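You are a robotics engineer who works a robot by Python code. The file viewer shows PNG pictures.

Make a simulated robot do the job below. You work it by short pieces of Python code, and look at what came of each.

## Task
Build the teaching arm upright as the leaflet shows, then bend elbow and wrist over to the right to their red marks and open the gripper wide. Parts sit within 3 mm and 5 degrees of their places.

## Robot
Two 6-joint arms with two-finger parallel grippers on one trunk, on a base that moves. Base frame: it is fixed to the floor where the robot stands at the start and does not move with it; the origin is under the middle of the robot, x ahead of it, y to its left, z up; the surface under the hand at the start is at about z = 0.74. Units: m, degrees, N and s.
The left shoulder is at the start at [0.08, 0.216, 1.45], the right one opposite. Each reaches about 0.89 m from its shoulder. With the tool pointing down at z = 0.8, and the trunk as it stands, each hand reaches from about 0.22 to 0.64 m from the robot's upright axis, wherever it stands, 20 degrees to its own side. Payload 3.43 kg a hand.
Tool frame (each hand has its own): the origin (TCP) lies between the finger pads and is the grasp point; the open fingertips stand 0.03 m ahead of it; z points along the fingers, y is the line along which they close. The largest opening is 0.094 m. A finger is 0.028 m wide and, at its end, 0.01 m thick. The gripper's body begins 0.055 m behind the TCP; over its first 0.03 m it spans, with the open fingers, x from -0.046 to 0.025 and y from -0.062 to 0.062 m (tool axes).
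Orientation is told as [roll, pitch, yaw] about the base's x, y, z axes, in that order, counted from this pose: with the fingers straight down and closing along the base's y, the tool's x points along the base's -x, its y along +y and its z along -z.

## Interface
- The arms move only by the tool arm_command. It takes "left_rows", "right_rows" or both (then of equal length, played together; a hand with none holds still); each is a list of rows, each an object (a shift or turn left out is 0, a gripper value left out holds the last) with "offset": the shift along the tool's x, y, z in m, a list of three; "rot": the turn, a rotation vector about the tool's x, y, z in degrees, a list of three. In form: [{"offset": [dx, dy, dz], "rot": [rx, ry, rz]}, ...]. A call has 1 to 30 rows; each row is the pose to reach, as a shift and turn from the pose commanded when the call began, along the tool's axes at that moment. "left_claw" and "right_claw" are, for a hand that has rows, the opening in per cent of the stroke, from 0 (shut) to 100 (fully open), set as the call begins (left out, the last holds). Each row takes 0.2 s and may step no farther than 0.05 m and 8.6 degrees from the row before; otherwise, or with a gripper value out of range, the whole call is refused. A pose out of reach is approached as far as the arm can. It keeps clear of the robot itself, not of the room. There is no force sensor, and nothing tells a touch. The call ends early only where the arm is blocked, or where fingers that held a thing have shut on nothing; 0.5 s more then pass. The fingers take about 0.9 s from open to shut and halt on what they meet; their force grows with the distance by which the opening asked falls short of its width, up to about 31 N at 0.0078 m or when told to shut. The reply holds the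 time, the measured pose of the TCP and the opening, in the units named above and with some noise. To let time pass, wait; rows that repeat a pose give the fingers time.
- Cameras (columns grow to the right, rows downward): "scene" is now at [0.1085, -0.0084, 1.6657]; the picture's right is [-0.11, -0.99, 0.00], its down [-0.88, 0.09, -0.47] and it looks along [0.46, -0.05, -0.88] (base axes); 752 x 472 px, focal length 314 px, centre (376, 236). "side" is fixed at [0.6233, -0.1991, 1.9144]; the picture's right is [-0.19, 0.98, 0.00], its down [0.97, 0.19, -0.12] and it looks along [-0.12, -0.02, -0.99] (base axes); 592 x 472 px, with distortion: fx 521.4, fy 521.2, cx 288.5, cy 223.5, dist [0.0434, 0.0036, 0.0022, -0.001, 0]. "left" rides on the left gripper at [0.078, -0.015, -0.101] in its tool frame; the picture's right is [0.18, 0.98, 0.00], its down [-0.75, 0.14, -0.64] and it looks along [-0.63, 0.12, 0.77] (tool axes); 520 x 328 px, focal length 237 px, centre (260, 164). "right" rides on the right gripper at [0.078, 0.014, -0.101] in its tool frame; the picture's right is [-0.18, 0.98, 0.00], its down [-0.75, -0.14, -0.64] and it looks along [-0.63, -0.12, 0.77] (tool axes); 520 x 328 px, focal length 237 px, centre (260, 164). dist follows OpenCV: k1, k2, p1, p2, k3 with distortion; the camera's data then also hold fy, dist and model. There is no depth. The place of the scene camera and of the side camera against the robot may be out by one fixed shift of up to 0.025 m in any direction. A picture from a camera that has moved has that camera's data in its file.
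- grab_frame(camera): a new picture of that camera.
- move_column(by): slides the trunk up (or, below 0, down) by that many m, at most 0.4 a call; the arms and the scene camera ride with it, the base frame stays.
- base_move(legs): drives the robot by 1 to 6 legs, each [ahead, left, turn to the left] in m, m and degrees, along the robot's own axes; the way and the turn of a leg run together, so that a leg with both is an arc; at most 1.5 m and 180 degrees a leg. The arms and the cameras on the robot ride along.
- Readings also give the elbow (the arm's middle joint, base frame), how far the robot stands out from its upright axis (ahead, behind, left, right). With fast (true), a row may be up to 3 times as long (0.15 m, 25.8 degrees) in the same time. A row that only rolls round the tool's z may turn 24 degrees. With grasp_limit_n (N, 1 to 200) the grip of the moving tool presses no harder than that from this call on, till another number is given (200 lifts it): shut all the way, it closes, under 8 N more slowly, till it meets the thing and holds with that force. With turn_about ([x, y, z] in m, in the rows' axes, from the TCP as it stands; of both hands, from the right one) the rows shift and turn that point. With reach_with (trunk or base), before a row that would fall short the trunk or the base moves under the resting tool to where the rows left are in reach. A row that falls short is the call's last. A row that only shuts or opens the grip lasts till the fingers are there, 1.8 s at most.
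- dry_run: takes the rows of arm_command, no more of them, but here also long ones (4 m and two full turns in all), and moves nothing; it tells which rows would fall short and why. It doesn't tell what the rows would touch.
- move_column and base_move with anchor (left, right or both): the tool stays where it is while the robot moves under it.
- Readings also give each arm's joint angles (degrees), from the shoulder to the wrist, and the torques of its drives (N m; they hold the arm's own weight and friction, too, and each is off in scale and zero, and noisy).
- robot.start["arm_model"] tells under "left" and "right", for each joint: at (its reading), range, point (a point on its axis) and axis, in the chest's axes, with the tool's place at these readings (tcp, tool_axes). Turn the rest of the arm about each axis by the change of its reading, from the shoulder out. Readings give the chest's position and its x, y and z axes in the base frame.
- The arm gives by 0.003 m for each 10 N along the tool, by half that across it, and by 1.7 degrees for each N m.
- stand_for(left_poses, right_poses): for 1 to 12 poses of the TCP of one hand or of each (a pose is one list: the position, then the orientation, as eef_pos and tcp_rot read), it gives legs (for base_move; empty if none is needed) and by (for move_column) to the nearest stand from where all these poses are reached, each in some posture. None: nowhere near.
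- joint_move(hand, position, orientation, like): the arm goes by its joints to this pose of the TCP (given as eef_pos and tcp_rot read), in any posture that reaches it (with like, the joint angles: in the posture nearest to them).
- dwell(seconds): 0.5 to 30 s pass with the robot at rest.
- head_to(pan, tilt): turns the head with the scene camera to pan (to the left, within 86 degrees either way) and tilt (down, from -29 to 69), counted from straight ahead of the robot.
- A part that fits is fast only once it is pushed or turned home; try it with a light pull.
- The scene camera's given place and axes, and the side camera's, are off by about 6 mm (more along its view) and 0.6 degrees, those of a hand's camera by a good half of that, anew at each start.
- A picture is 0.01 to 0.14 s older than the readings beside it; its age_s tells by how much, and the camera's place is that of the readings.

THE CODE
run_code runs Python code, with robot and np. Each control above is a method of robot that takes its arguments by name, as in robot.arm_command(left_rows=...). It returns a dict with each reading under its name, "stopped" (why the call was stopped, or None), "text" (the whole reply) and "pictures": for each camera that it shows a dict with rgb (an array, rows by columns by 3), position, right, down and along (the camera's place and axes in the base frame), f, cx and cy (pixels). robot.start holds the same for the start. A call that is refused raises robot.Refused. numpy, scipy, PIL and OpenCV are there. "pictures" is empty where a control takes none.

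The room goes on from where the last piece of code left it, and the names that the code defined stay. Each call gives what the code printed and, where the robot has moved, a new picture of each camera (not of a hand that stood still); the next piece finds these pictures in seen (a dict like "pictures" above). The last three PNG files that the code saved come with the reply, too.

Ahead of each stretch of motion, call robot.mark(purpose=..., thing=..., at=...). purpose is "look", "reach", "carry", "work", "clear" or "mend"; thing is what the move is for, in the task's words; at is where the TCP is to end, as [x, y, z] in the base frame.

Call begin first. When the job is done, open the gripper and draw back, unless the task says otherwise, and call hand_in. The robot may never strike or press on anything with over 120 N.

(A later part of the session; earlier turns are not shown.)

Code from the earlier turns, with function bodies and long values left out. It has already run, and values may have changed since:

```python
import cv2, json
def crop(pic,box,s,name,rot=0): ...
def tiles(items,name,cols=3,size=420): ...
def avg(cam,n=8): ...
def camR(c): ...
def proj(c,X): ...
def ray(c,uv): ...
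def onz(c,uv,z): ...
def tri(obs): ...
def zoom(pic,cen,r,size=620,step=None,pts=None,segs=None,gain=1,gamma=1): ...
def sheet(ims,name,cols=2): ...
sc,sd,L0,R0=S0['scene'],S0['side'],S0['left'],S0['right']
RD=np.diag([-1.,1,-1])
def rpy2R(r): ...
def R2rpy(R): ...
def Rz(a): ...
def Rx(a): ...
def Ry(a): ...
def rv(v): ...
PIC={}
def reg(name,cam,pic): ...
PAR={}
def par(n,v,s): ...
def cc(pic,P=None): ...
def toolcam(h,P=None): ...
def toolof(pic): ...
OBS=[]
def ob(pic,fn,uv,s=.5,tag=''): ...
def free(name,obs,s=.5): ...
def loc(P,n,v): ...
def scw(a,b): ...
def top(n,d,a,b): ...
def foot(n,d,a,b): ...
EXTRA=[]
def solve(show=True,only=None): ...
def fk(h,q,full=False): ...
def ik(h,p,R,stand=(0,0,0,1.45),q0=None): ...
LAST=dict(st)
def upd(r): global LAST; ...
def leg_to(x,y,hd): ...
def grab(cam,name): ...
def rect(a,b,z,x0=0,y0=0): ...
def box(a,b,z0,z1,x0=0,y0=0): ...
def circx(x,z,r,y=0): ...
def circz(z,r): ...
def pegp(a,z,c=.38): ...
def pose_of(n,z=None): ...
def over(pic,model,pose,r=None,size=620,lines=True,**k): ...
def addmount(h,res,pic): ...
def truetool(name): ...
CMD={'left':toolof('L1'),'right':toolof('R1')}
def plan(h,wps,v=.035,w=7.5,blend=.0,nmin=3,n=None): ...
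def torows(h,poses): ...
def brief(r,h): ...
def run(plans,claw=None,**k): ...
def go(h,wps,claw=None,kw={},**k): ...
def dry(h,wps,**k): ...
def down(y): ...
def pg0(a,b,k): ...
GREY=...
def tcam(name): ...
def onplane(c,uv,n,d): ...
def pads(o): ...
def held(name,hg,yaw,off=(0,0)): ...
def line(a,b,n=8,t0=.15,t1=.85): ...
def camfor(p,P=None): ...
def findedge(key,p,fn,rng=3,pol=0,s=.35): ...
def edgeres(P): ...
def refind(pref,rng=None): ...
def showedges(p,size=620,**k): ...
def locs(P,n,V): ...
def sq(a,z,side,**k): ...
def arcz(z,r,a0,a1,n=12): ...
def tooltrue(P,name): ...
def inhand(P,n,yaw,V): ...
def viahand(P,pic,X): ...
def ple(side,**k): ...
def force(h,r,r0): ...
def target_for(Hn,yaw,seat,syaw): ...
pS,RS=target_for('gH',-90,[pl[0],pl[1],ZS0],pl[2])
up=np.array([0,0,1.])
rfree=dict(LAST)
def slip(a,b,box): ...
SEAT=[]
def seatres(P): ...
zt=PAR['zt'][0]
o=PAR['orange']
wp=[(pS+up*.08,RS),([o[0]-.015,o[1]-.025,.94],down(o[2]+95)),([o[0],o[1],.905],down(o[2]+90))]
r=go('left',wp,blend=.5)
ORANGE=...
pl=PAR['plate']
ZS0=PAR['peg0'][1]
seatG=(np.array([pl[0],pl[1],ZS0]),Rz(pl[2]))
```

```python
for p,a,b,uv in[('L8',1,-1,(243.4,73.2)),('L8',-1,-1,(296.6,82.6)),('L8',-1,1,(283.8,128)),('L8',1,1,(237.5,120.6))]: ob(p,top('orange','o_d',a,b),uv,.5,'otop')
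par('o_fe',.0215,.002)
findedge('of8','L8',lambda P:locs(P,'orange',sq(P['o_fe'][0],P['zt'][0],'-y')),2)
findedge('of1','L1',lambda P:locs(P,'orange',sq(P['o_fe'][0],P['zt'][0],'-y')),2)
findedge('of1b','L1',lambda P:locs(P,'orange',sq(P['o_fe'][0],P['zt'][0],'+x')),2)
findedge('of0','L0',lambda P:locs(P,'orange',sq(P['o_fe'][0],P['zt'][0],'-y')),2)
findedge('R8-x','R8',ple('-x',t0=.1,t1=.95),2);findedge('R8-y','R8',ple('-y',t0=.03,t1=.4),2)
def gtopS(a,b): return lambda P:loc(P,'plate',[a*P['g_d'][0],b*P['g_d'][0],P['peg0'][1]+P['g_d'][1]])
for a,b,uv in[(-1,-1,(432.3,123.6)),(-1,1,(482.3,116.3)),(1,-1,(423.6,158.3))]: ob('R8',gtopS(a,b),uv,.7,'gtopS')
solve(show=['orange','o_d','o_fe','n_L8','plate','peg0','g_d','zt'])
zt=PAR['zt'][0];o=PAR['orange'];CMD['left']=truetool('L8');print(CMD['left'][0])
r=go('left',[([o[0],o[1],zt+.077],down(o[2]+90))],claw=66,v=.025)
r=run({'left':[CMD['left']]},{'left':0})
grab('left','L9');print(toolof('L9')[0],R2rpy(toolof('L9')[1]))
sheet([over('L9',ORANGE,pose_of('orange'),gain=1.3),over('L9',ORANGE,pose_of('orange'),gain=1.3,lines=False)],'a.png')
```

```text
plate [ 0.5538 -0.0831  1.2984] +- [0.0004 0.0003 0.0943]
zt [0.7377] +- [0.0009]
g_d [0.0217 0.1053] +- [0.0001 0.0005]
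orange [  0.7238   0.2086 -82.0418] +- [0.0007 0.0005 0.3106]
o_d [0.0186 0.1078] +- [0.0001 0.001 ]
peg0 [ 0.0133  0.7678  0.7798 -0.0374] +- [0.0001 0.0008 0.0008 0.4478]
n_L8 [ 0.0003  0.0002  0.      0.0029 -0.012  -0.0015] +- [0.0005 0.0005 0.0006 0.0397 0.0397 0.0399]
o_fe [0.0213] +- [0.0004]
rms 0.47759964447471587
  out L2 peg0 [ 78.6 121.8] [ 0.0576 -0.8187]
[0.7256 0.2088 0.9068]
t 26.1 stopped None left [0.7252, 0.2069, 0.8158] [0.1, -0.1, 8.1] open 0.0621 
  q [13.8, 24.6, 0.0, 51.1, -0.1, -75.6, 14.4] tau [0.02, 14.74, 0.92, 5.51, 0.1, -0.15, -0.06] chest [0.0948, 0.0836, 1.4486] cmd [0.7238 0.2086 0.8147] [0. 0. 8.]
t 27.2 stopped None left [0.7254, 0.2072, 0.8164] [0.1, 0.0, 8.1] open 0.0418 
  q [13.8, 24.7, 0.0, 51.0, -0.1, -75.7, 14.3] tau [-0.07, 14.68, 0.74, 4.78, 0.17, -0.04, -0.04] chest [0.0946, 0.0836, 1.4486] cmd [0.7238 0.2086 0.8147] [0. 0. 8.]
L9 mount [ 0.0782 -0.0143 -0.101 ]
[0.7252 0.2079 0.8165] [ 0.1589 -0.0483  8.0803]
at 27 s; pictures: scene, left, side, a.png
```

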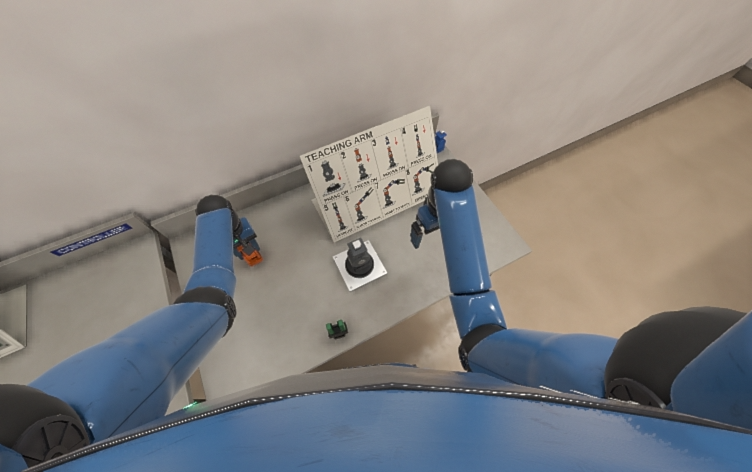

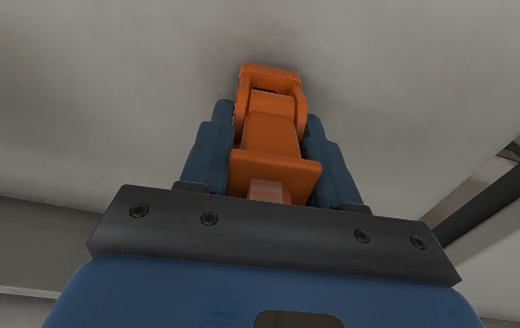

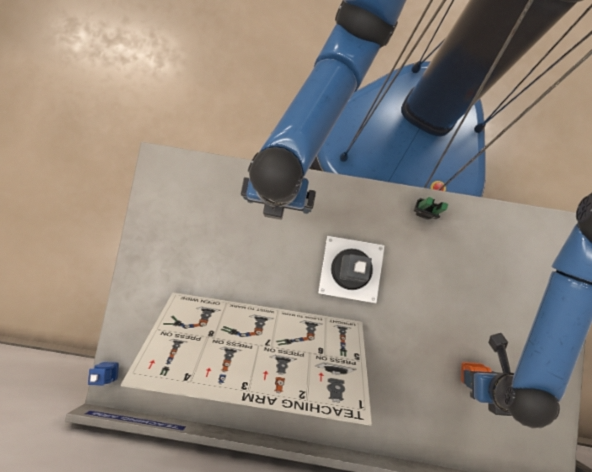

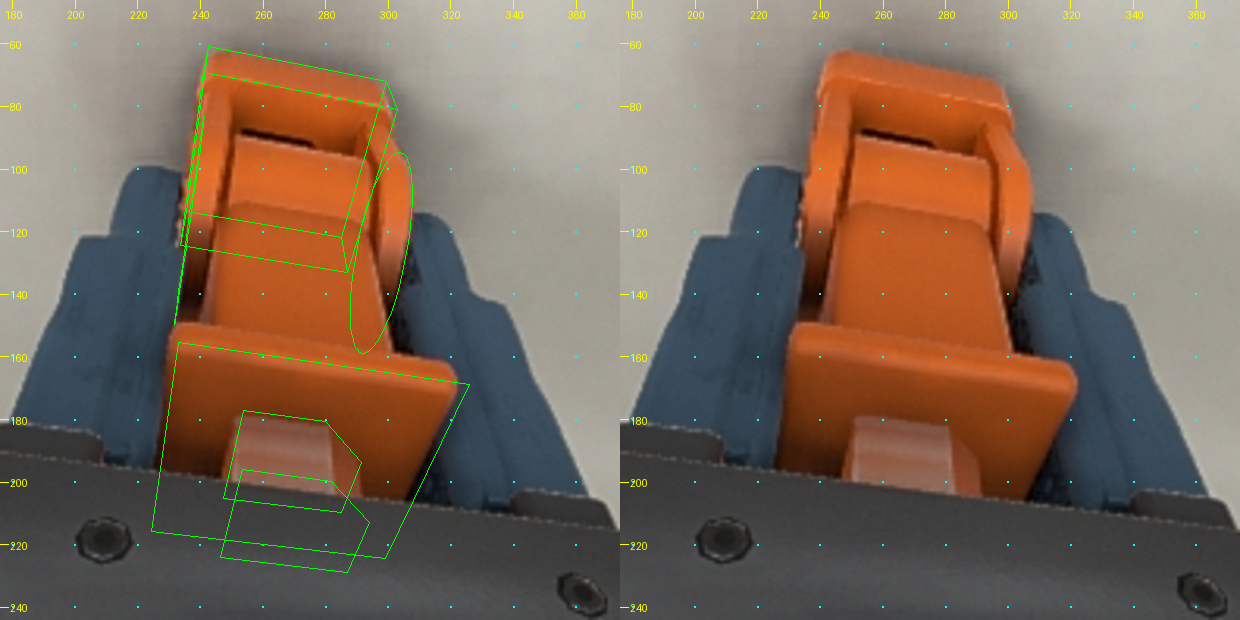

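```python
CMD['left']=toolof('L9');ho=CMD['left'][0][2]-zt
par('oH',[.0015,0,ho,0,0,0],np.array([.001,.0005,.001,.3,.3,.3]))
findedge('of','T:L9',lambda P:inhand(P,'oH',-90,sq(P['o_fe'][0],0,'-y')),3)
for a_,b_,uv in[(1,-1,(230.2,155.5)),(-1,-1,(322,168.5))]: ob('Tleft',lambda P,a=a_,b=b_:inhand(P,'oH',-90,[a*P['o_d'][0],b*P['o_d'][0],P['o_d'][1]]),uv,1.,'oHtop')
solve(show=['oH'],only=['oH'])
pl=PAR['plate'];ZS1=PAR['peg0'][1]+PAR['g_d'][1]
pS,RS=target_for('oH',-90,[pl[0],pl[1],ZS1],pl[2]);print(pS,R2rpy(RS))
p0=CMD['left'][0];y0=R2rpy(CMD['left'][1])[2]
wp=[(p0+[0,0,.04],down(y0)),([.63,.05,pS[2]+.04],down(55)),(pS+up*.043,RS),(pS+up*.024,RS)]
dry('left',wp,blend=.6,v=.03)
robot.mark(purpose='carry',thing='orange elbow part onto the shoulder peg',at=[float(x) for x in pS])
r=go('left',wp,blend=.6,v=.03);rfree=dict(LAST)
grab('left','L10');grab('right','R10');print(toolof('L10')[0],R2rpy(toolof('L10')[1]))
print('slip',slip('L9','L10',(245,110,300,195)),slip('L9','L10',(245,76,296,110)))
def heldpose(name,Hn,yaw):
    p,R=truetool(name);q=PAR[Hn];return p+R@q[:3],R@rv(q[3:])@RD@Rz(yaw)
GREY=box(.0255,.0255,0,.018)+[circx(.024,.05,.028),circx(-.024,.05,.028),rect(.0217,.0217,.1053),pegp(.0105,.1053),pegp(.0105,.1173)]
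H=heldpose('L10','oH',-90);seatG=(np.array([pl[0],pl[1],PAR['peg0'][1]]),Rz(pl[2]))
sheet([over('L10',GREY+[rect(.0647,.0647,-.0238)],seatG,gain=1.5),over('R10',ORANGE,H,gain=1.5),over('R10',GREY,seatG,gain=1.5),zoom(PIC['L10'],(265,50),70,gamma=.7)],'a.png')
```

```text
oH [ 0.0015 -0.0001  0.0785 -0.055   0.1771 -0.0291] +- [0.0003 0.0004 0.0007 0.2173 0.2025 0.2768]
rms 0.4746796531054558
  out L2 peg0 [ 78.6 121.8] [ 0.0576 -0.8187]
[ 0.5536 -0.0819  0.9516] [-0.055  -0.1772 91.2694]
every row is in reach
t 31.1 stopped None left [0.5502, -0.0813, 0.9758] [-0.1, 0.1, 91.3] open 0.0418 
  q [-28.0, 17.6, 0.0, 90.7, -0.1, -108.3, 139.3] tau [-0.68, 13.94, 0.31, 5.66, 0.02, -0.19, -0.12] chest [0.0947, 0.0847, 1.45] cmd [ 0.5536 -0.0819  0.9756] [-0.1 -0.2 91.3]
L10 mount [ 0.0765 -0.0147 -0.0995]
R10 mount [ 0.0792  0.0142 -0.0997]
[ 0.5499 -0.0797  0.9744] [-0.0683  0.0539 91.2886]
slip (0.945, array([0.07, 0.38])) (0.825, array([-0.06, -0.32]))
at 31 s; pictures: scene, left, side, a.png
```

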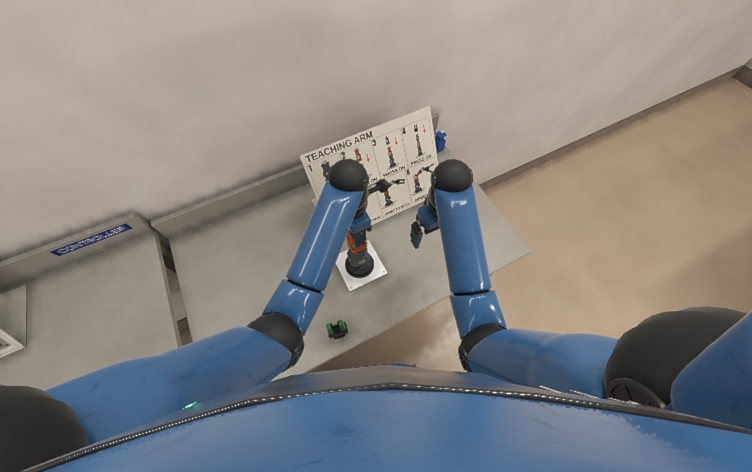

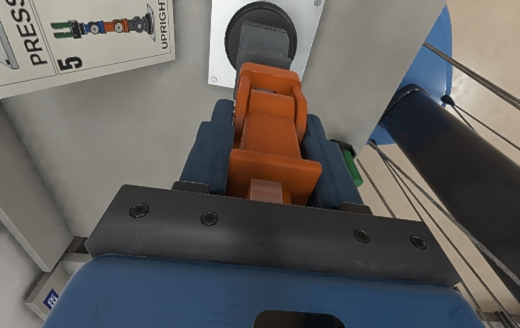

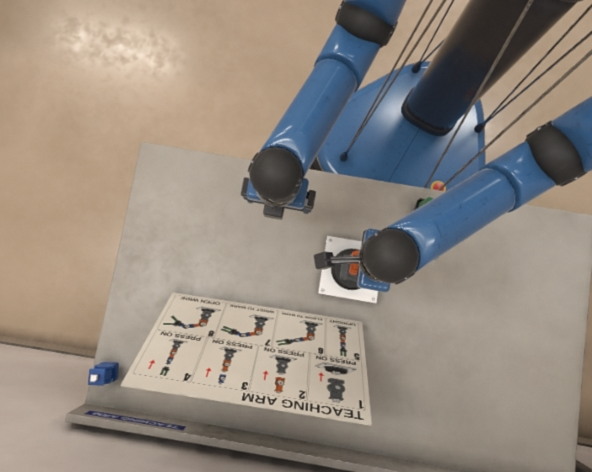

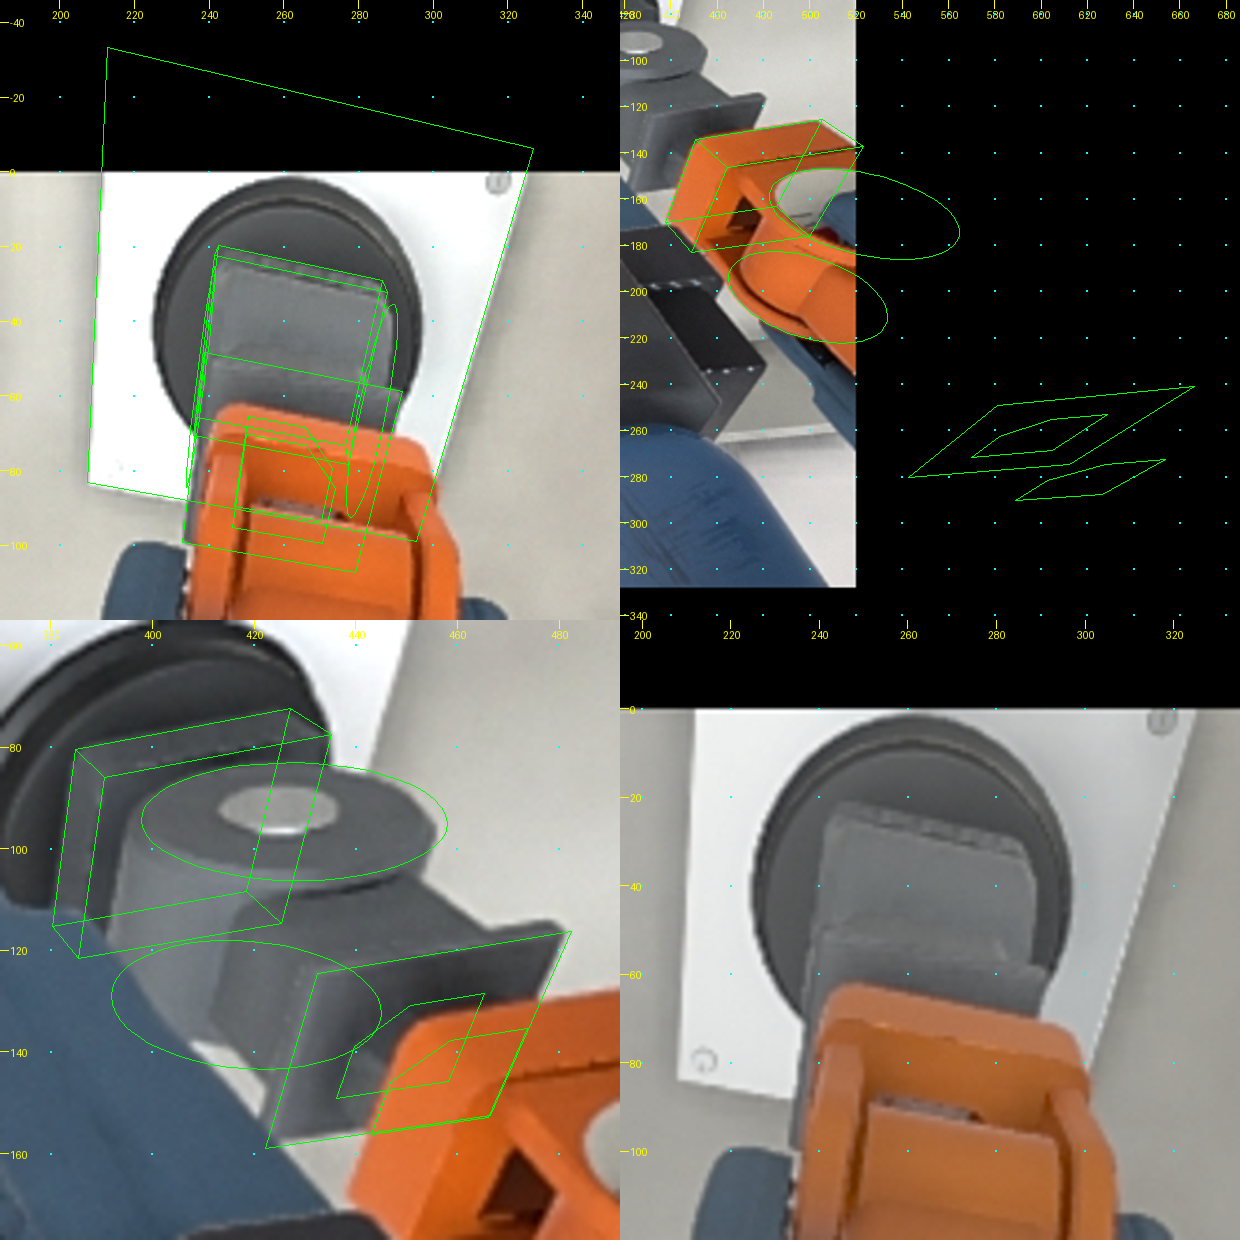

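```python
OBS[:]=[o_ for o_ in OBS if not(o_[0]=='L2' and o_[4]=='peg0' and o_[2][0]==78.6)]
findedge('L10+x','L10',ple('+x',t0=.35,t1=.95),2.5);findedge('L10-x','L10',ple('-x',t0=.3,t1=.9),2.5);findedge('L10+y','L10',ple('+y',t0=.03,t1=.25),2.5)
ob('L10',scw(1,1),(213.8,79.6),.5,'screw');ob('L10',scw(-1,-1),(317.2,2.7),.5,'screw')
findedge('R10-x','R10',ple('-x',t0=.1,t1=.95),2);findedge('R10-y','R10',ple('-y',t0=.03,t1=.4),2)
for a,b,uv in[(-1,-1,(432.3,123.6)),(-1,1,(482,116.2)),(1,-1,(423.3,158.2))]: ob('R10',gtopS(a,b),uv,.7,'gtopS')
findedge('of','T:L10',lambda P:inhand(P,'oH',-90,sq(P['o_fe'][0],0,'-y')),2)
findedge('ofR1','R10',lambda P:viahand(P,'L10',inhand(P,'oH',-90,sq(P['o_fe'][0],0,'-y'))),3)
findedge('ofR2','R10',lambda P:viahand(P,'L10',inhand(P,'oH',-90,sq(P['o_fe'][0],0,'-x'))),3)
findedge('gS10','L10',lambda P:locs(P,'plate',sq(P['g_fe'][0],P['peg0'][1],'-y')),1.5)
ob('L10',gtopS(-1,-1),(291.6,58.8),.7,'gtopS')
solve(show=['oH','n_L10','n_R10','plate','peg0','g_d'])
print('tool',truetool('L10')[0],'foot',heldpose('L10','oH',-90)[0])
sheet([showedges('L10',gamma=.7),showedges('R10',gamma=.7)],'a.png')
crop(PIC['L10'],(40,0,160,60),10,'b.png',-90)
```

```text
plate [ 0.5536 -0.0831  1.3012] +- [0.0003 0.0003 0.0891]
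g_d [0.0216 0.1053] +- [0.0001 0.0005]
peg0 [ 0.0133  0.7676  0.7796 -0.0251] +- [0.0001 0.0007 0.0007 0.4723]
oH [ 0.0013 -0.      0.0788 -0.0728  0.167   0.0207] +- [0.0004 0.0004 0.0007 0.2193 0.2209 0.2691]
n_L10 [ 0.0003 -0.0003  0.0001 -0.0119 -0.0143  0.0008] +- [0.0004 0.0004 0.0005 0.0387 0.0391 0.0394]
n_R10 [ 0.0003  0.      0.0003  0.0056 -0.0023 -0.0032] +- [0.0004 0.0004 0.0005 0.0385 0.0384 0.0392]
rms 0.4852352171124981
tool [ 0.5502 -0.08    0.9745] foot [ 0.5503 -0.0815  0.8957]
L10 {'of': (-0.05, 8), 'L10+x': (0.22, 8), 'L10-x': (-0.11, 8), 'L10+y': (0.02, 8), 'gS10': (-0.08, 8)}
R10 {'R10-x': (0.04, 8), 'R10-y': (-0.09, 8), 'ofR1': (0.02, 8), 'ofR2': (-0.05, 8)}
at 31 s; pictures: a.png, b.png
```

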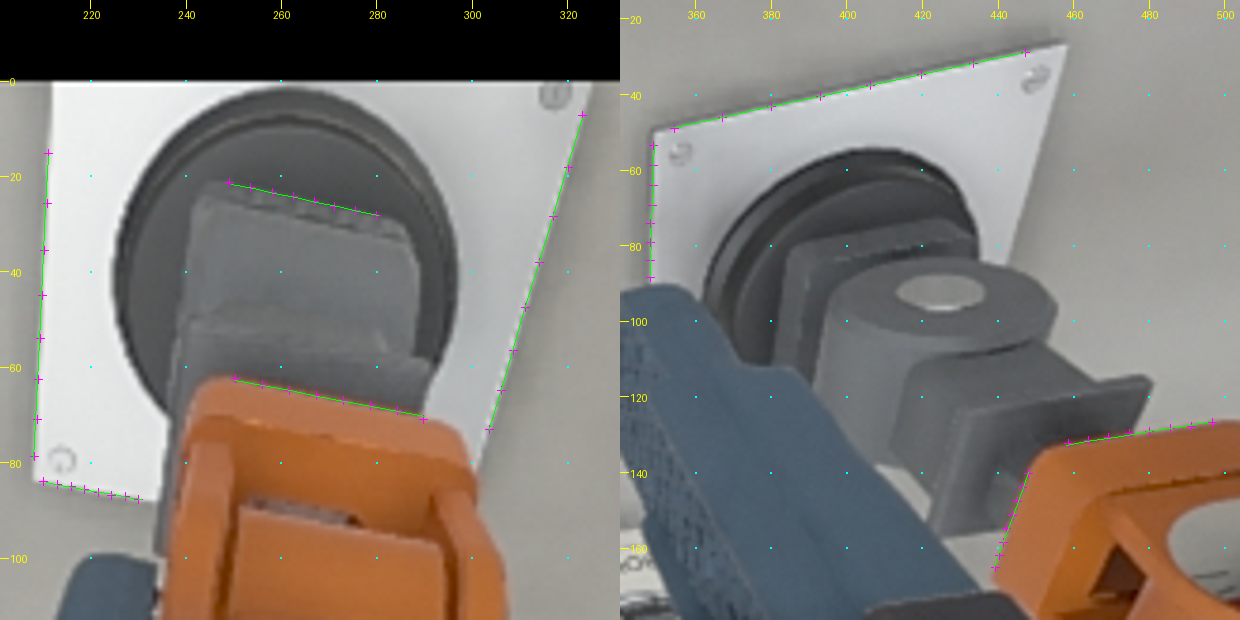

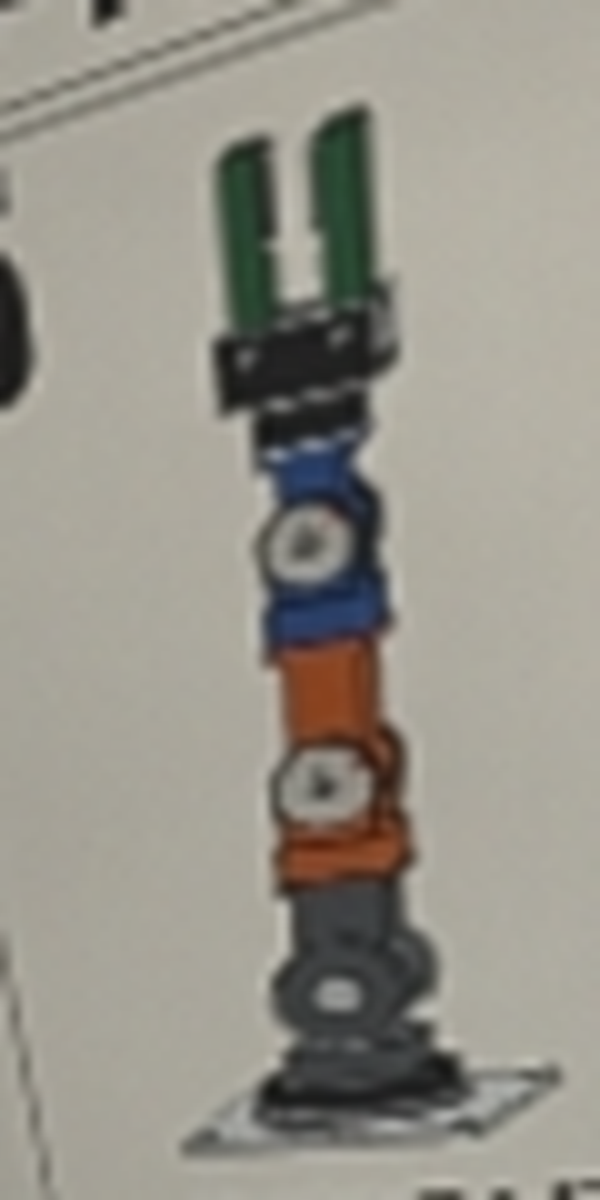

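```python
pl=PAR['plate'];ZS1=PAR['peg0'][1]+PAR['g_d'][1]
CMD['left']=truetool('L10');pS,RS=target_for('oH',-90,[pl[0],pl[1],ZS1],pl[2]);print(pS,R2rpy(RS))
r=go('left',[(pS+up*.018,RS),(pS+up*.006,RS)],v=.006);print(force('left',r,rfree))
grab('left','L11');print(toolof('L11')[0],R2rpy(toolof('L11')[1]))
lag=(toolof('L11')[0][2]+r['left_eef_pos'][2])/2-CMD['left'][0][2];print('lag',lag)
if lag<.003 and not r['stopped']:
    robot.mark(purpose='work',thing='press the orange elbow part home',at=[float(x) for x in pS])
    r=go('left',[(pS-up*.007,RS)],v=.004);print(force('left',r,rfree))
    grab('left','L12');grab('right','R12');print(toolof('L12')[0],R2rpy(toolof('L12')[1]))
    print('slip',slip('L10','L12',(245,110,300,195)))
    seatO=(np.array([pl[0],pl[1],ZS1]),Rz(pl[2]))
    sheet([over('R12',ORANGE[:6],seatO,gain=1.5),over('R12',ORANGE[:6],seatO,gain=1.5,lines=False)],'a.png')
```

```text
[ 0.5535 -0.082   0.9517] [-0.0728 -0.1669 91.3221]
t 32.6 stopped None left [0.5545, -0.0835, 0.9576] [0.0, -0.3, 91.3] open 0.0418 
  q [-27.8, 17.9, 0.0, 87.1, -0.2, -105.2, 139.0] tau [-0.29, 14.92, 0.07, 5.69, 0.22, 0.15, -0.11] chest [0.0947, 0.0843, 1.45] cmd [ 0.5535 -0.082   0.9577] [-0.1 -0.2 91.3]
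[-3.   2.1  1.7]
L11 mount [ 0.076  -0.0134 -0.1004]
[ 0.5528 -0.0815  0.957 ] [ 0.0656 -0.3099 91.2373]
lag -0.00037824229804084286
t 33.9 stopped None left [0.5533, -0.0821, 0.9522] [-0.4, -0.2, 91.3] open 0.0418 
  q [-27.8, 17.9, 0.0, 85.9, -0.4, -103.9, 139.1] tau [-2.09, 9.13, 0.5, 0.44, 0.66, 1.45, 0.02] chest [0.0912, 0.0866, 1.4502] cmd [ 0.5535 -0.082   0.9447] [-0.1 -0.2 91.3]
[-5.2 10.2 22.2]
L12 mount [ 0.0777 -0.0147 -0.1013]
R12 mount [ 0.077   0.014  -0.1003]
[ 0.5528 -0.0819  0.9524] [-0.2631 -0.1503 91.3309]
slip (0.994, array([-0.05,  0.12]))
at 34 s; pictures: scene, left, side, a.png
```

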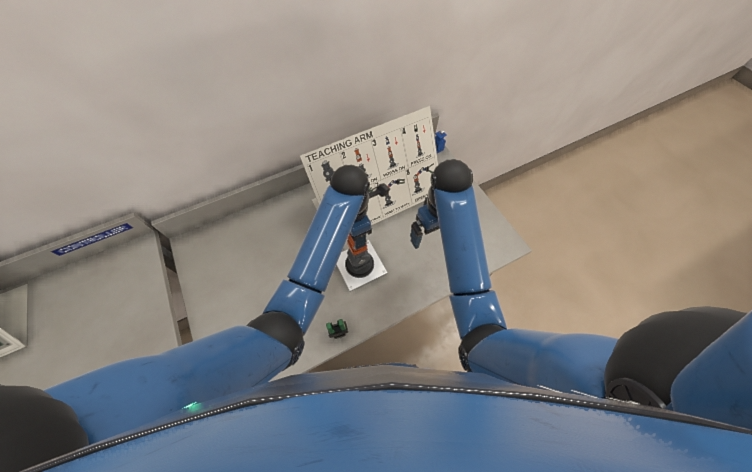

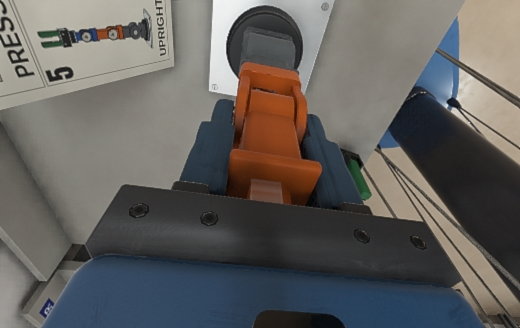

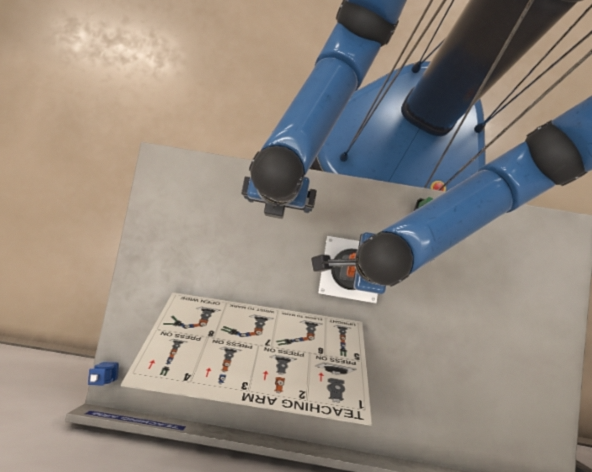

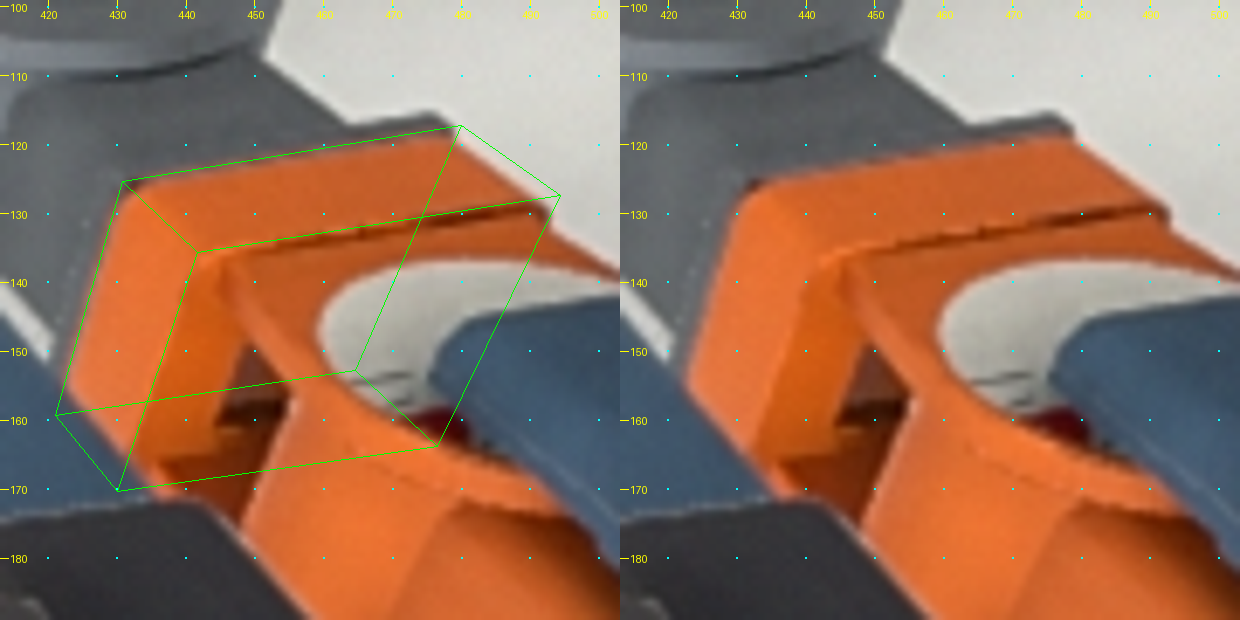

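```python
robot.mark(purpose='work',thing='light pull on the orange elbow part',at=[float(x) for x in pS])
r=go('left',[(pS+up*.004,RS)],v=.006);print(force('left',r,rfree))
grab('left','L13');grab('right','R13');print(toolof('L13')[0],R2rpy(toolof('L13')[1]))
print('slip',slip('L10','L13',(245,110,300,195)),'leaflet 12->13',slip('L12','L13',(40,15,150,70)),'11->13',slip('L11','L13',(40,15,150,70)))
sheet([over('R13',ORANGE[:6],seatO,gain=1.5),over('R13',ORANGE[:6],seatO,gain=1.5,lines=False)],'a.png')
```

```text
t 34.9 stopped None left [0.5534, -0.082, 0.9522] [-0.3, -0.2, 91.3] open 0.0418 
  q [-27.9, 17.5, 0.0, 86.9, -0.4, -104.3, 139.1] tau [-0.33, 17.96, 0.29, 9.0, 0.1, 0.15, 0.0] chest [0.0957, 0.0835, 1.4497] cmd [ 0.5535 -0.082   0.9557] [-0.1 -0.2 91.3]
[  1.6  -2.9 -12.2]
L13 mount [ 0.0776 -0.0146 -0.1013]
R13 mount [ 0.0786  0.015  -0.0991]
[ 0.5528 -0.0817  0.9524] [-0.2252 -0.1255 91.3178]
slip (0.994, array([-0.07,  0.1 ])) leaflet 12->13 (0.999, array([-0.08,  0.03])) 11->13 (0.984, array([-2.8 ,  0.99]))
at 35 s; pictures: scene, side, a.png
```

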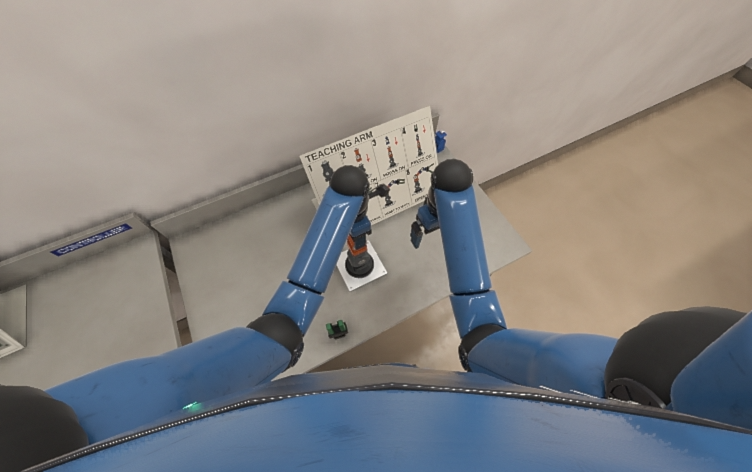

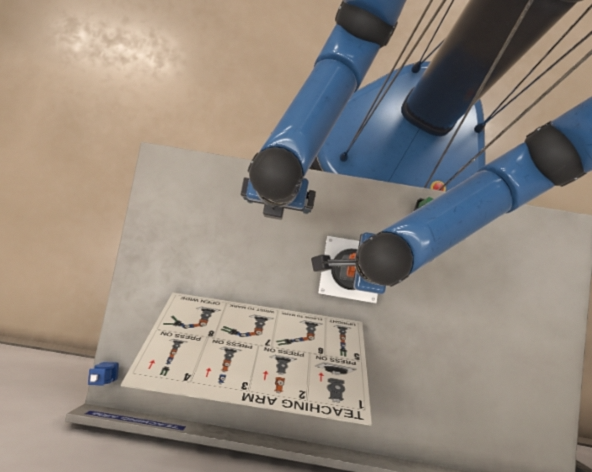

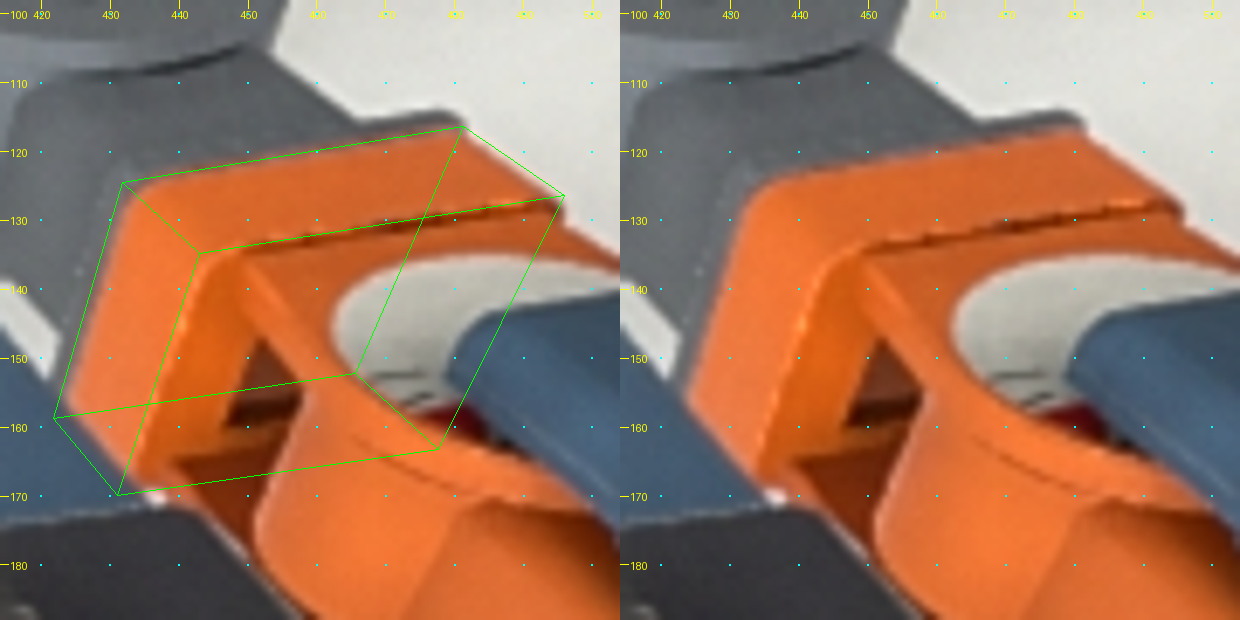

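```python
S=cc('sd0');C=cc('sc0')
for z in(.78,.80,.82,.84): print(z,onz(S,(68,413),z),onz(S,(66,421),z),onz(C,(511,122),z))
print('wheel',onz(S,(461,184),.08),'wall',onz(C,(600,211),0),onz(C,(740,196),0))
print('rleg',onz(C,(521,294),.6),onz(C,(515,299),.5),'lleg',onz(C,(291,349),0))
print('blue',PAR['blue'],PAR['b_d'])
b=PAR['blue'];SB=(.14,-.21,20);SF=(-.03,0,0)
for z,tz in[(1.07,1.45),(.88,1.26),(.792,1.26)]: print(ik('right',[b[0],b[1],z],down(b[2]-90),SB+(tz,)))
for z in(1.03,1.08): print(ik('right',[pl[0],pl[1],z],down(-88.7),SF+(1.505,)))
for p,y in[((.394,.054,.79),81),((.394,.054,.95),81),((pl[0],pl[1],1.15),-88.7)]: print(ik('left',p,down(y),SF+(1.505,)))
grab('scene','sc2');crop(PIC['sc2'],(380,150,752,400),3,'a.png');crop(sc,(470,240,590,330),8,'b.png')
```

```text
0.78 [ 0.9534 -0.6101  0.78  ] [ 0.9692 -0.6101  0.78  ] [ 1.0081 -0.6344  0.78  ]
0.8 [ 0.9474 -0.6029  0.8   ] [ 0.9629 -0.603   0.8   ] [ 0.9875 -0.6203  0.8   ]
0.82 [ 0.9414 -0.5958  0.82  ] [ 0.9567 -0.5958  0.82  ] [ 0.9669 -0.6061  0.82  ]
0.84 [ 0.9354 -0.5886  0.84  ] [ 0.9504 -0.5886  0.84  ] [ 0.9463 -0.592   0.84  ]
wheel [0.1483 0.3149 0.08  ] wall [ 1.0005 -1.5021  0.    ] [ 1.0155 -2.4368  0.    ]
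rleg [ 0.3784 -0.5445  0.6   ] [ 0.3879 -0.5661  0.5   ] lleg [0.378  0.3921 0.    ]
blue [  0.8666  -0.5604 189.0065] [0.0161 0.074 ]
(array([  37.,   46.,    0.,   59.,   -0., -105., -116.]), 0.0)
(array([  37.,   46.,    0.,   59.,   -0., -105., -116.]), 0.0)
(array([  37.,   46.,    0.,   44.,   -0.,  -90., -116.]), 0.0)
(array([ -15.,   28.,    0.,   74.,    0., -102.,  103.]), 0.0)
(array([ -15.,   30.,    0.,   81.,    0., -111.,  103.]), 0.0)
(array([-25.,  11.,   0.,  56.,   0., -66., 106.]), 0.0)
(array([-25.,   4.,   0.,  94.,   0., -98., 106.]), 0.0)
(array([ -31.,   44.,    0.,   68.,    0., -112.,  -58.]), 0.0)
at 35 s; pictures: a.png, b.png
```

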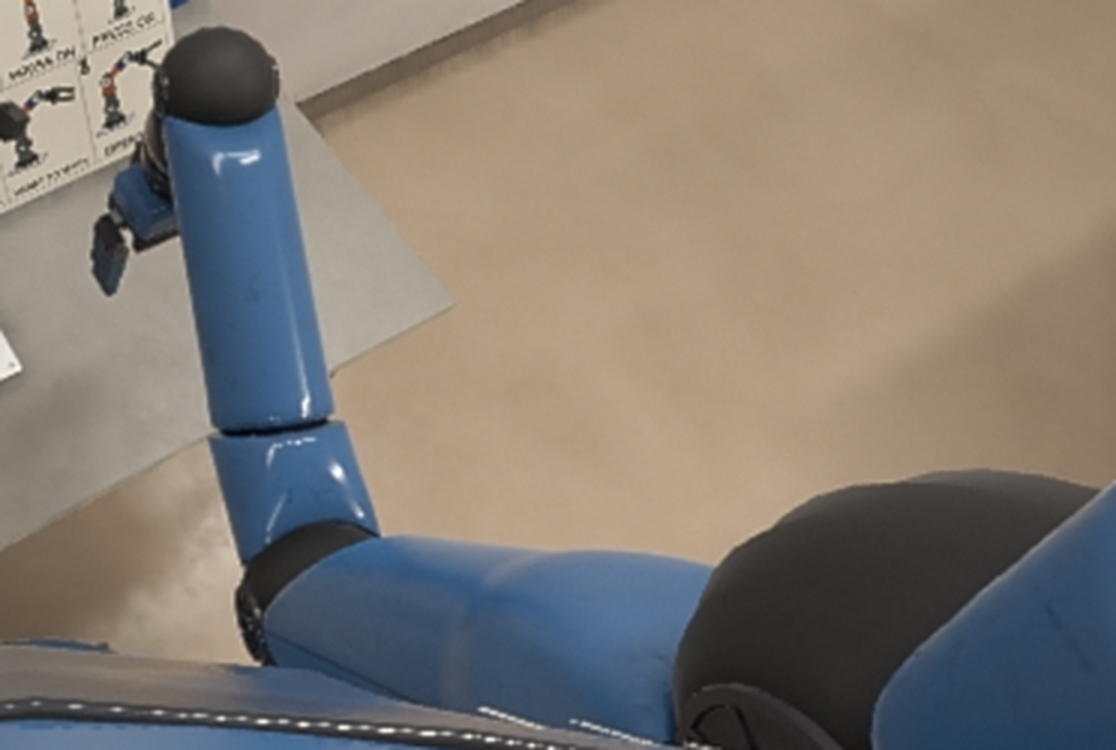

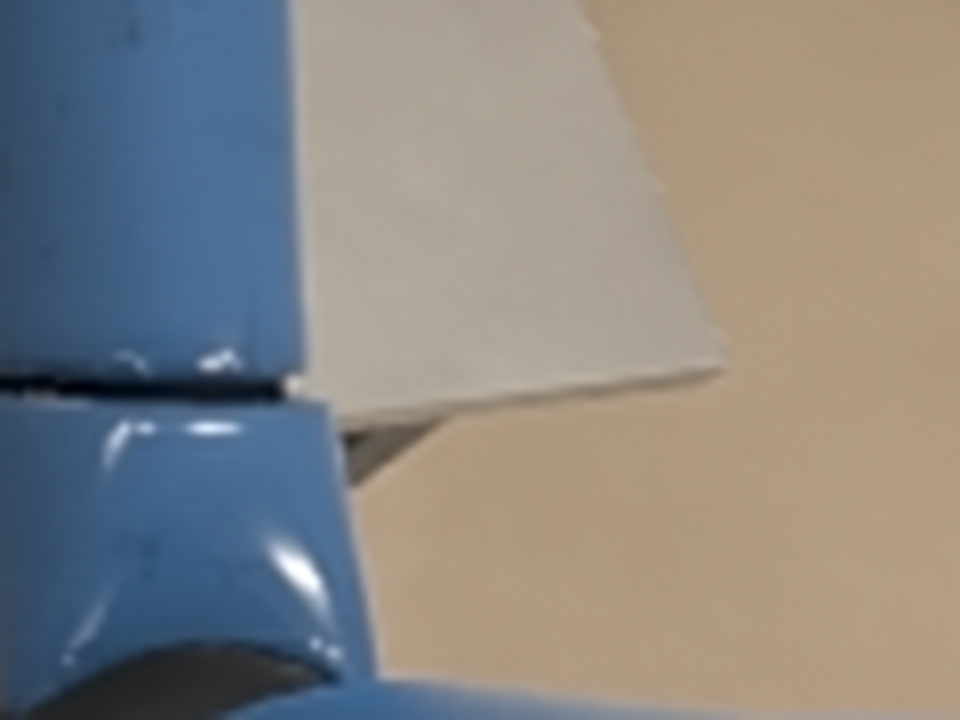

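```python
findedge('L13+x','L13',ple('+x',t0=.35,t1=.95),2.5);findedge('L13-x','L13',ple('-x',t0=.3,t1=.9),2.5);findedge('L13+y','L13',ple('+y',t0=.03,t1=.2),2.5)
SEAT.append(('L13','oH',-90,lambda P:P['peg0'][1]+P['g_d'][1]))
def standnow():
    c=LAST['chest position'];ax=LAST['chest axes'][0];return (c[0],c[1],np.degrees(np.arctan2(ax[1],ax[0])))
def ride(p,R,a,b_):
    D=Rz(b_[2]-a[2]);return np.array([b_[0],b_[1],0])+D@(np.array(p)-[a[0],a[1],0]),D@R
robot.mark(purpose='clear',thing='orange elbow part',at=[.74,.19,1.04])
r=go('left',[(pS+up*.0005,RS)],claw=70,n=2)
if r['left_opening']<.06: r=run({'left':[CMD['left']]})
pR,RR=ride([b[0],b[1],1.07],down(b[2]-90),SB,standnow());print(pR,R2rpy(RR))
CMD['right']=toolof('R13')
wl=[(pS+[-.001,.035,.03],RS),(pS+[0,.085,.04],RS),([.75,.19,1.045],down(65))]
wr=[([.46,-.5,1.01],down(35)),(pR,RR)]
n=max(len(plan('left',wl,v=.03)),len(plan('right',wr)))
PL={'left':plan('left',wl,blend=.5,v=.03,n=n),'right':plan('right',wr,blend=1.5,n=n)}
d=robot.dry_run(left_rows=torows('left',PL['left']),right_rows=torows('right',PL['right']));print(n,d['text'])
if 'every row is in reach' in d['text']:
    r=run(PL,{'right':62})
```

```text
t 35.9 stopped None left [0.5555, -0.0852, 0.953] [-0.1, -0.2, 91.3] open 0.0658 
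  q [-27.9, 18.0, 0.0, 86.1, -0.3, -104.2, 139.1] tau [-0.21, 13.48, 0.41, 5.4, 0.09, -0.06, -0.04] chest [0.0952, 0.0835, 1.45] cmd [ 0.5535 -0.082   0.9522] [-0.1 -0.2 91.3]
[ 0.4259 -0.6523  1.07  ] [ 0.      0.     58.9461]
15 left hand would fall short: row 7, 8, 9, 10, 11, 12, 13 (row 7: joint 5 at its end (1 is at the shoulder); short by 0.019 m and 2.0 degrees; another posture of the arm reaches the last pose; with reach_with the robot looks for a place from which the rows are in reach)
at 36 s; pictures: scene, left, side
```

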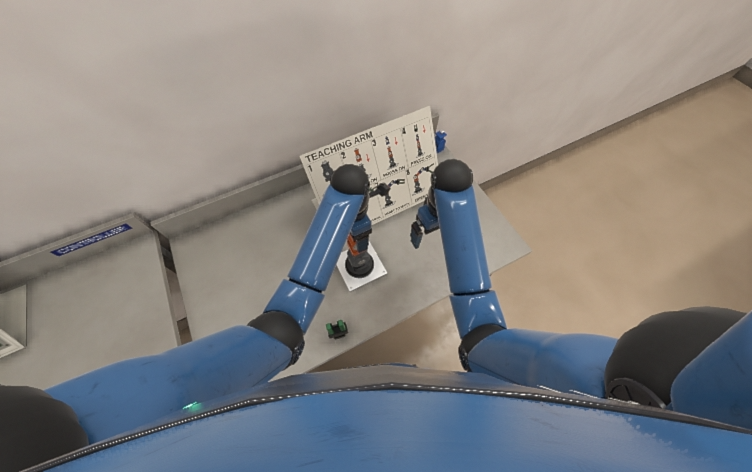

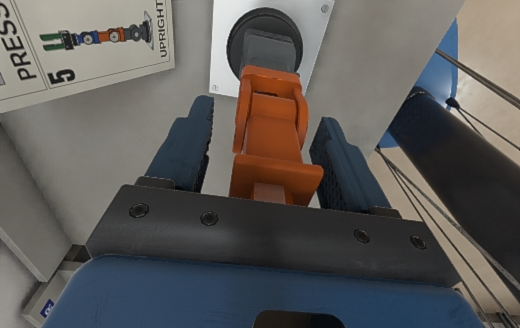

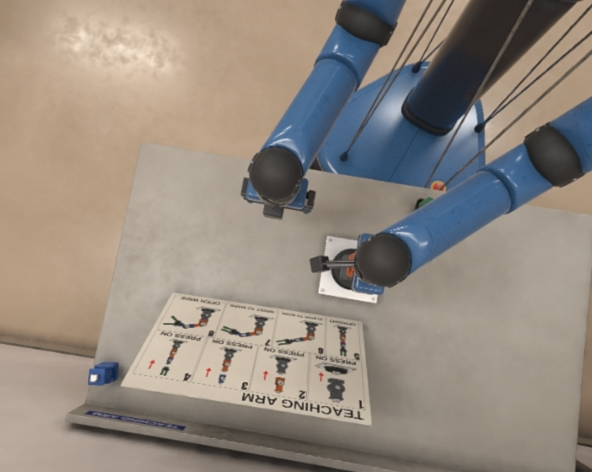

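```python
CMD['left']=(CMD['left'][0]+[.0015,-.0025,0],CMD['left'][1])
wl=[(pS+[0,.03,.018],RS),(pS+[.004,.068,.021],RS),([.67,.07,.995],down(80)),([.755,.19,1.042],down(65))]
n=max(len(plan('left',wl,v=.03)),len(plan('right',wr)))
PL={'left':plan('left',wl,blend=.5,v=.03,n=n),'right':plan('right',wr,blend=1.5,n=n)}
d=robot.dry_run(left_rows=torows('left',PL['left']),right_rows=torows('right',PL['right']));print(n,d['text'])
if 'every row is in reach' in d['text']:
    r=run(PL,{'right':62})
    if not r['stopped']:
        robot.mark(purpose='reach',thing='blue wrist part of the teaching arm',at=[float(b[0]),float(b[1]),.793])
        r=upd(robot.base_move(legs=[leg_to(*SB)]));print(r['text'])
```

```text
15 every row is in reach
t 39.3 stopped None left [0.753, 0.19, 1.0417] [0.2, -0.2, 65.0] open 0.0658 
  q [12.2, 29.4, 0.0, 84.6, -0.3, -114.1, 72.7] tau [-0.5, 16.98, 0.28, 5.67, 0.04, 0.02, -0.1] chest [0.0947, 0.0838, 1.4496] cmd [0.755 0.19  1.042] [ 0.  0. 65.]
t 39.3 stopped None right [0.425, -0.6549, 1.0713] [0.3, -0.3, 58.9] open 0.058 
  q [37.1, 47.0, 0.0, 58.0, 0.1, -105.3, -116.1] tau [-1.38, 20.98, -0.18, 7.78, -0.18, -0.16, 0.22] chest [0.0947, 0.0838, 1.4496] cmd [ 0.4259 -0.6523  1.07  ] [ 0.   0.  58.9]
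time_s: 41.8
left_eef_pos: [0.5768, 0.3009, 1.0427]
left_tcp_rot: [0.2, -0.2, 105.4]
left_opening: 0.0658
left_joint angles: [12.2, 29.3, 0.0, 84.7, -0.3, -114.1, 72.8]
left_joint torques: [-0.16, 17.73, 0.38, 5.74, 0.13, -0.06, -0.07]
left_elbow: [0.3217, 0.135, 1.1536]
right_eef_pos: [0.8728, -0.557, 1.072]
right_tcp_rot: [0.0, 0.0, 99.3]
right_opening: 0.058
right_joint angles: [37.1, 46.7, 0.0, 58.5, 0.0, -105.3, -116.0]
right_joint torques: [-1.03, 20.83, -0.45, 7.73, -0.05, -0.12, 0.19]
right_elbow: [0.5701, -0.4653, 1.2311]
trunk travel left (down, up): [-0.781, 0.059]
robot x, y, heading: [0.1429, -0.2103, 20.4]
stands out: [0.633, 0.387, 0.373, 0.68]
chest position: [0.1427, -0.208, 1.449]
chest axes: [[0.9377, 0.3476, 0.0004], [-0.3476, 0.9377, -0.0009], [-0.0007, 0.0007, 1.0]]
head pan, tilt: [-6.1, 62.1]
at 42 s; pictures: scene, right, left, side
```

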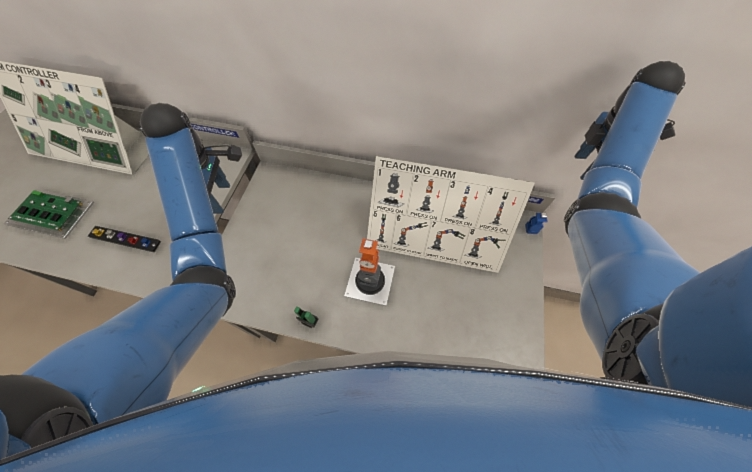

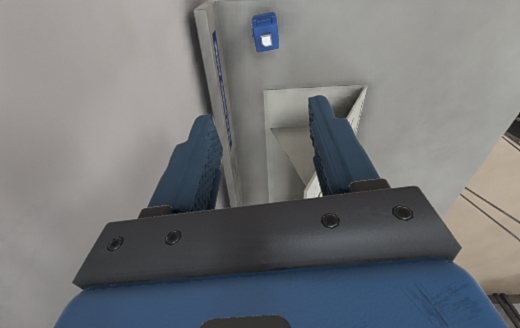

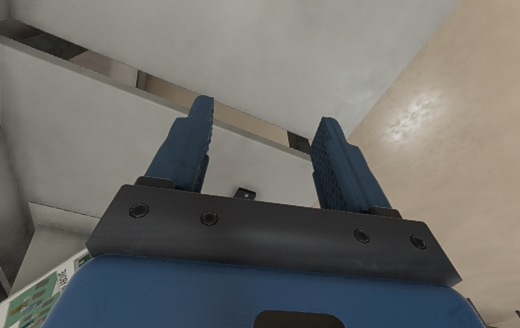

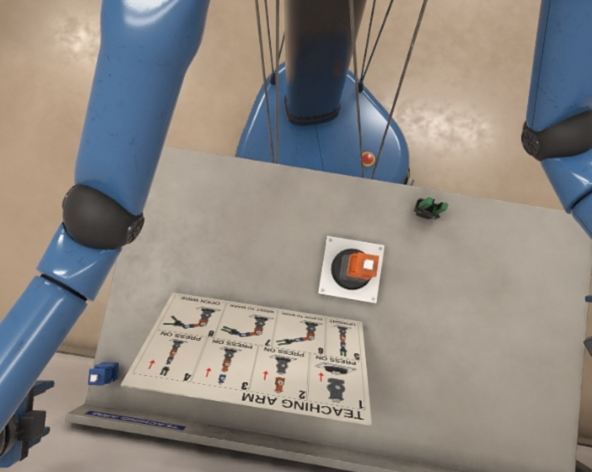

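```python
grab('right','R14');grab('scene','sc14');grab('side','sd14')
def plane_rf(stand,uv1,uv2):
    n_=np.cross(ray(S,uv1),ray(S,uv2));n_/=np.linalg.norm(n_);B=Rz(stand[2]);return B.T@n_,n_@(S['position']-[stand[0],stand[1],0])
s0,s1,s2=(0,0,0),(.095,.084,-20.1),(.143,-.209,20.4)
for nm,ls in[('right rod',[(s0,(333,147),(391,0)),(s1,(344,157),(441,0)),(s2,(277,162),(267,0))]),('left rod',[(s0,(413,181),(472,0)),(s1,(428,183),(503,0)),(s2,(361,176),(353,0))]),('left rod2',[(s0,(414,181),(539,0)),(s1,(441,191),(580,0)),(s2,(372,178),(425,0))])]:
    pls=[plane_rf(*l) for l in ls]
    for z in(.3,.72,1.0):
        A=np.array([p[0][:2] for p in pls]);bb=np.array([p[1]-p[0][2]*z for p in pls]);xy,res_,_,_=np.linalg.lstsq(A,bb,rcond=None)
        print(nm,z,xy,np.sqrt(res_),'world',Rz(s2[2])[:2,:2]@xy+s2[:2])
BLUE=box(.018,.018,0,.018)+[circx(.017,.040,.018),circx(-.017,.040,.018),rect(.016,.016,.074),pegp(.0075,.074),pegp(.0075,.086)]
sheet([over('R14',BLUE,pose_of('blue'),gain=1.5),over('R14',BLUE,pose_of('blue'),gain=1.5,lines=False),over('sc14',ORANGE,seatO),zoom(PIC['sc14'],(306,317),18,gain=1.5,gamma=.7)],'a.png')
```

```text
R14 mount [ 0.0764  0.0159 -0.0997]
right rod 0.3 [ 0.1646 -0.1583] [0.0047] world [ 0.3525 -0.2999]
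right rod 0.72 [ 0.1143 -0.1417] [0.0024] world [ 0.2995 -0.302 ]
right rod 1.0 [ 0.0808 -0.1307] [0.007] world [ 0.2643 -0.3033]
left rod 0.3 [0.142  0.1128] [0.0048] world [ 0.2368 -0.0538]
left rod 0.72 [0.1653 0.046 ] [0.0002] world [ 0.2819 -0.1083]
left rod 1.0 [0.1808 0.0014] [0.0028] world [ 0.312  -0.1447]
left rod2 0.3 [0.1352 0.1491] [0.0029] world [ 0.2178 -0.0221]
left rod2 0.72 [0.1687 0.0942] [0.0018] world [ 0.2683 -0.0619]
left rod2 1.0 [0.191  0.0577] [0.0049] world [ 0.3019 -0.0884]
at 42 s; pictures: a.png
```

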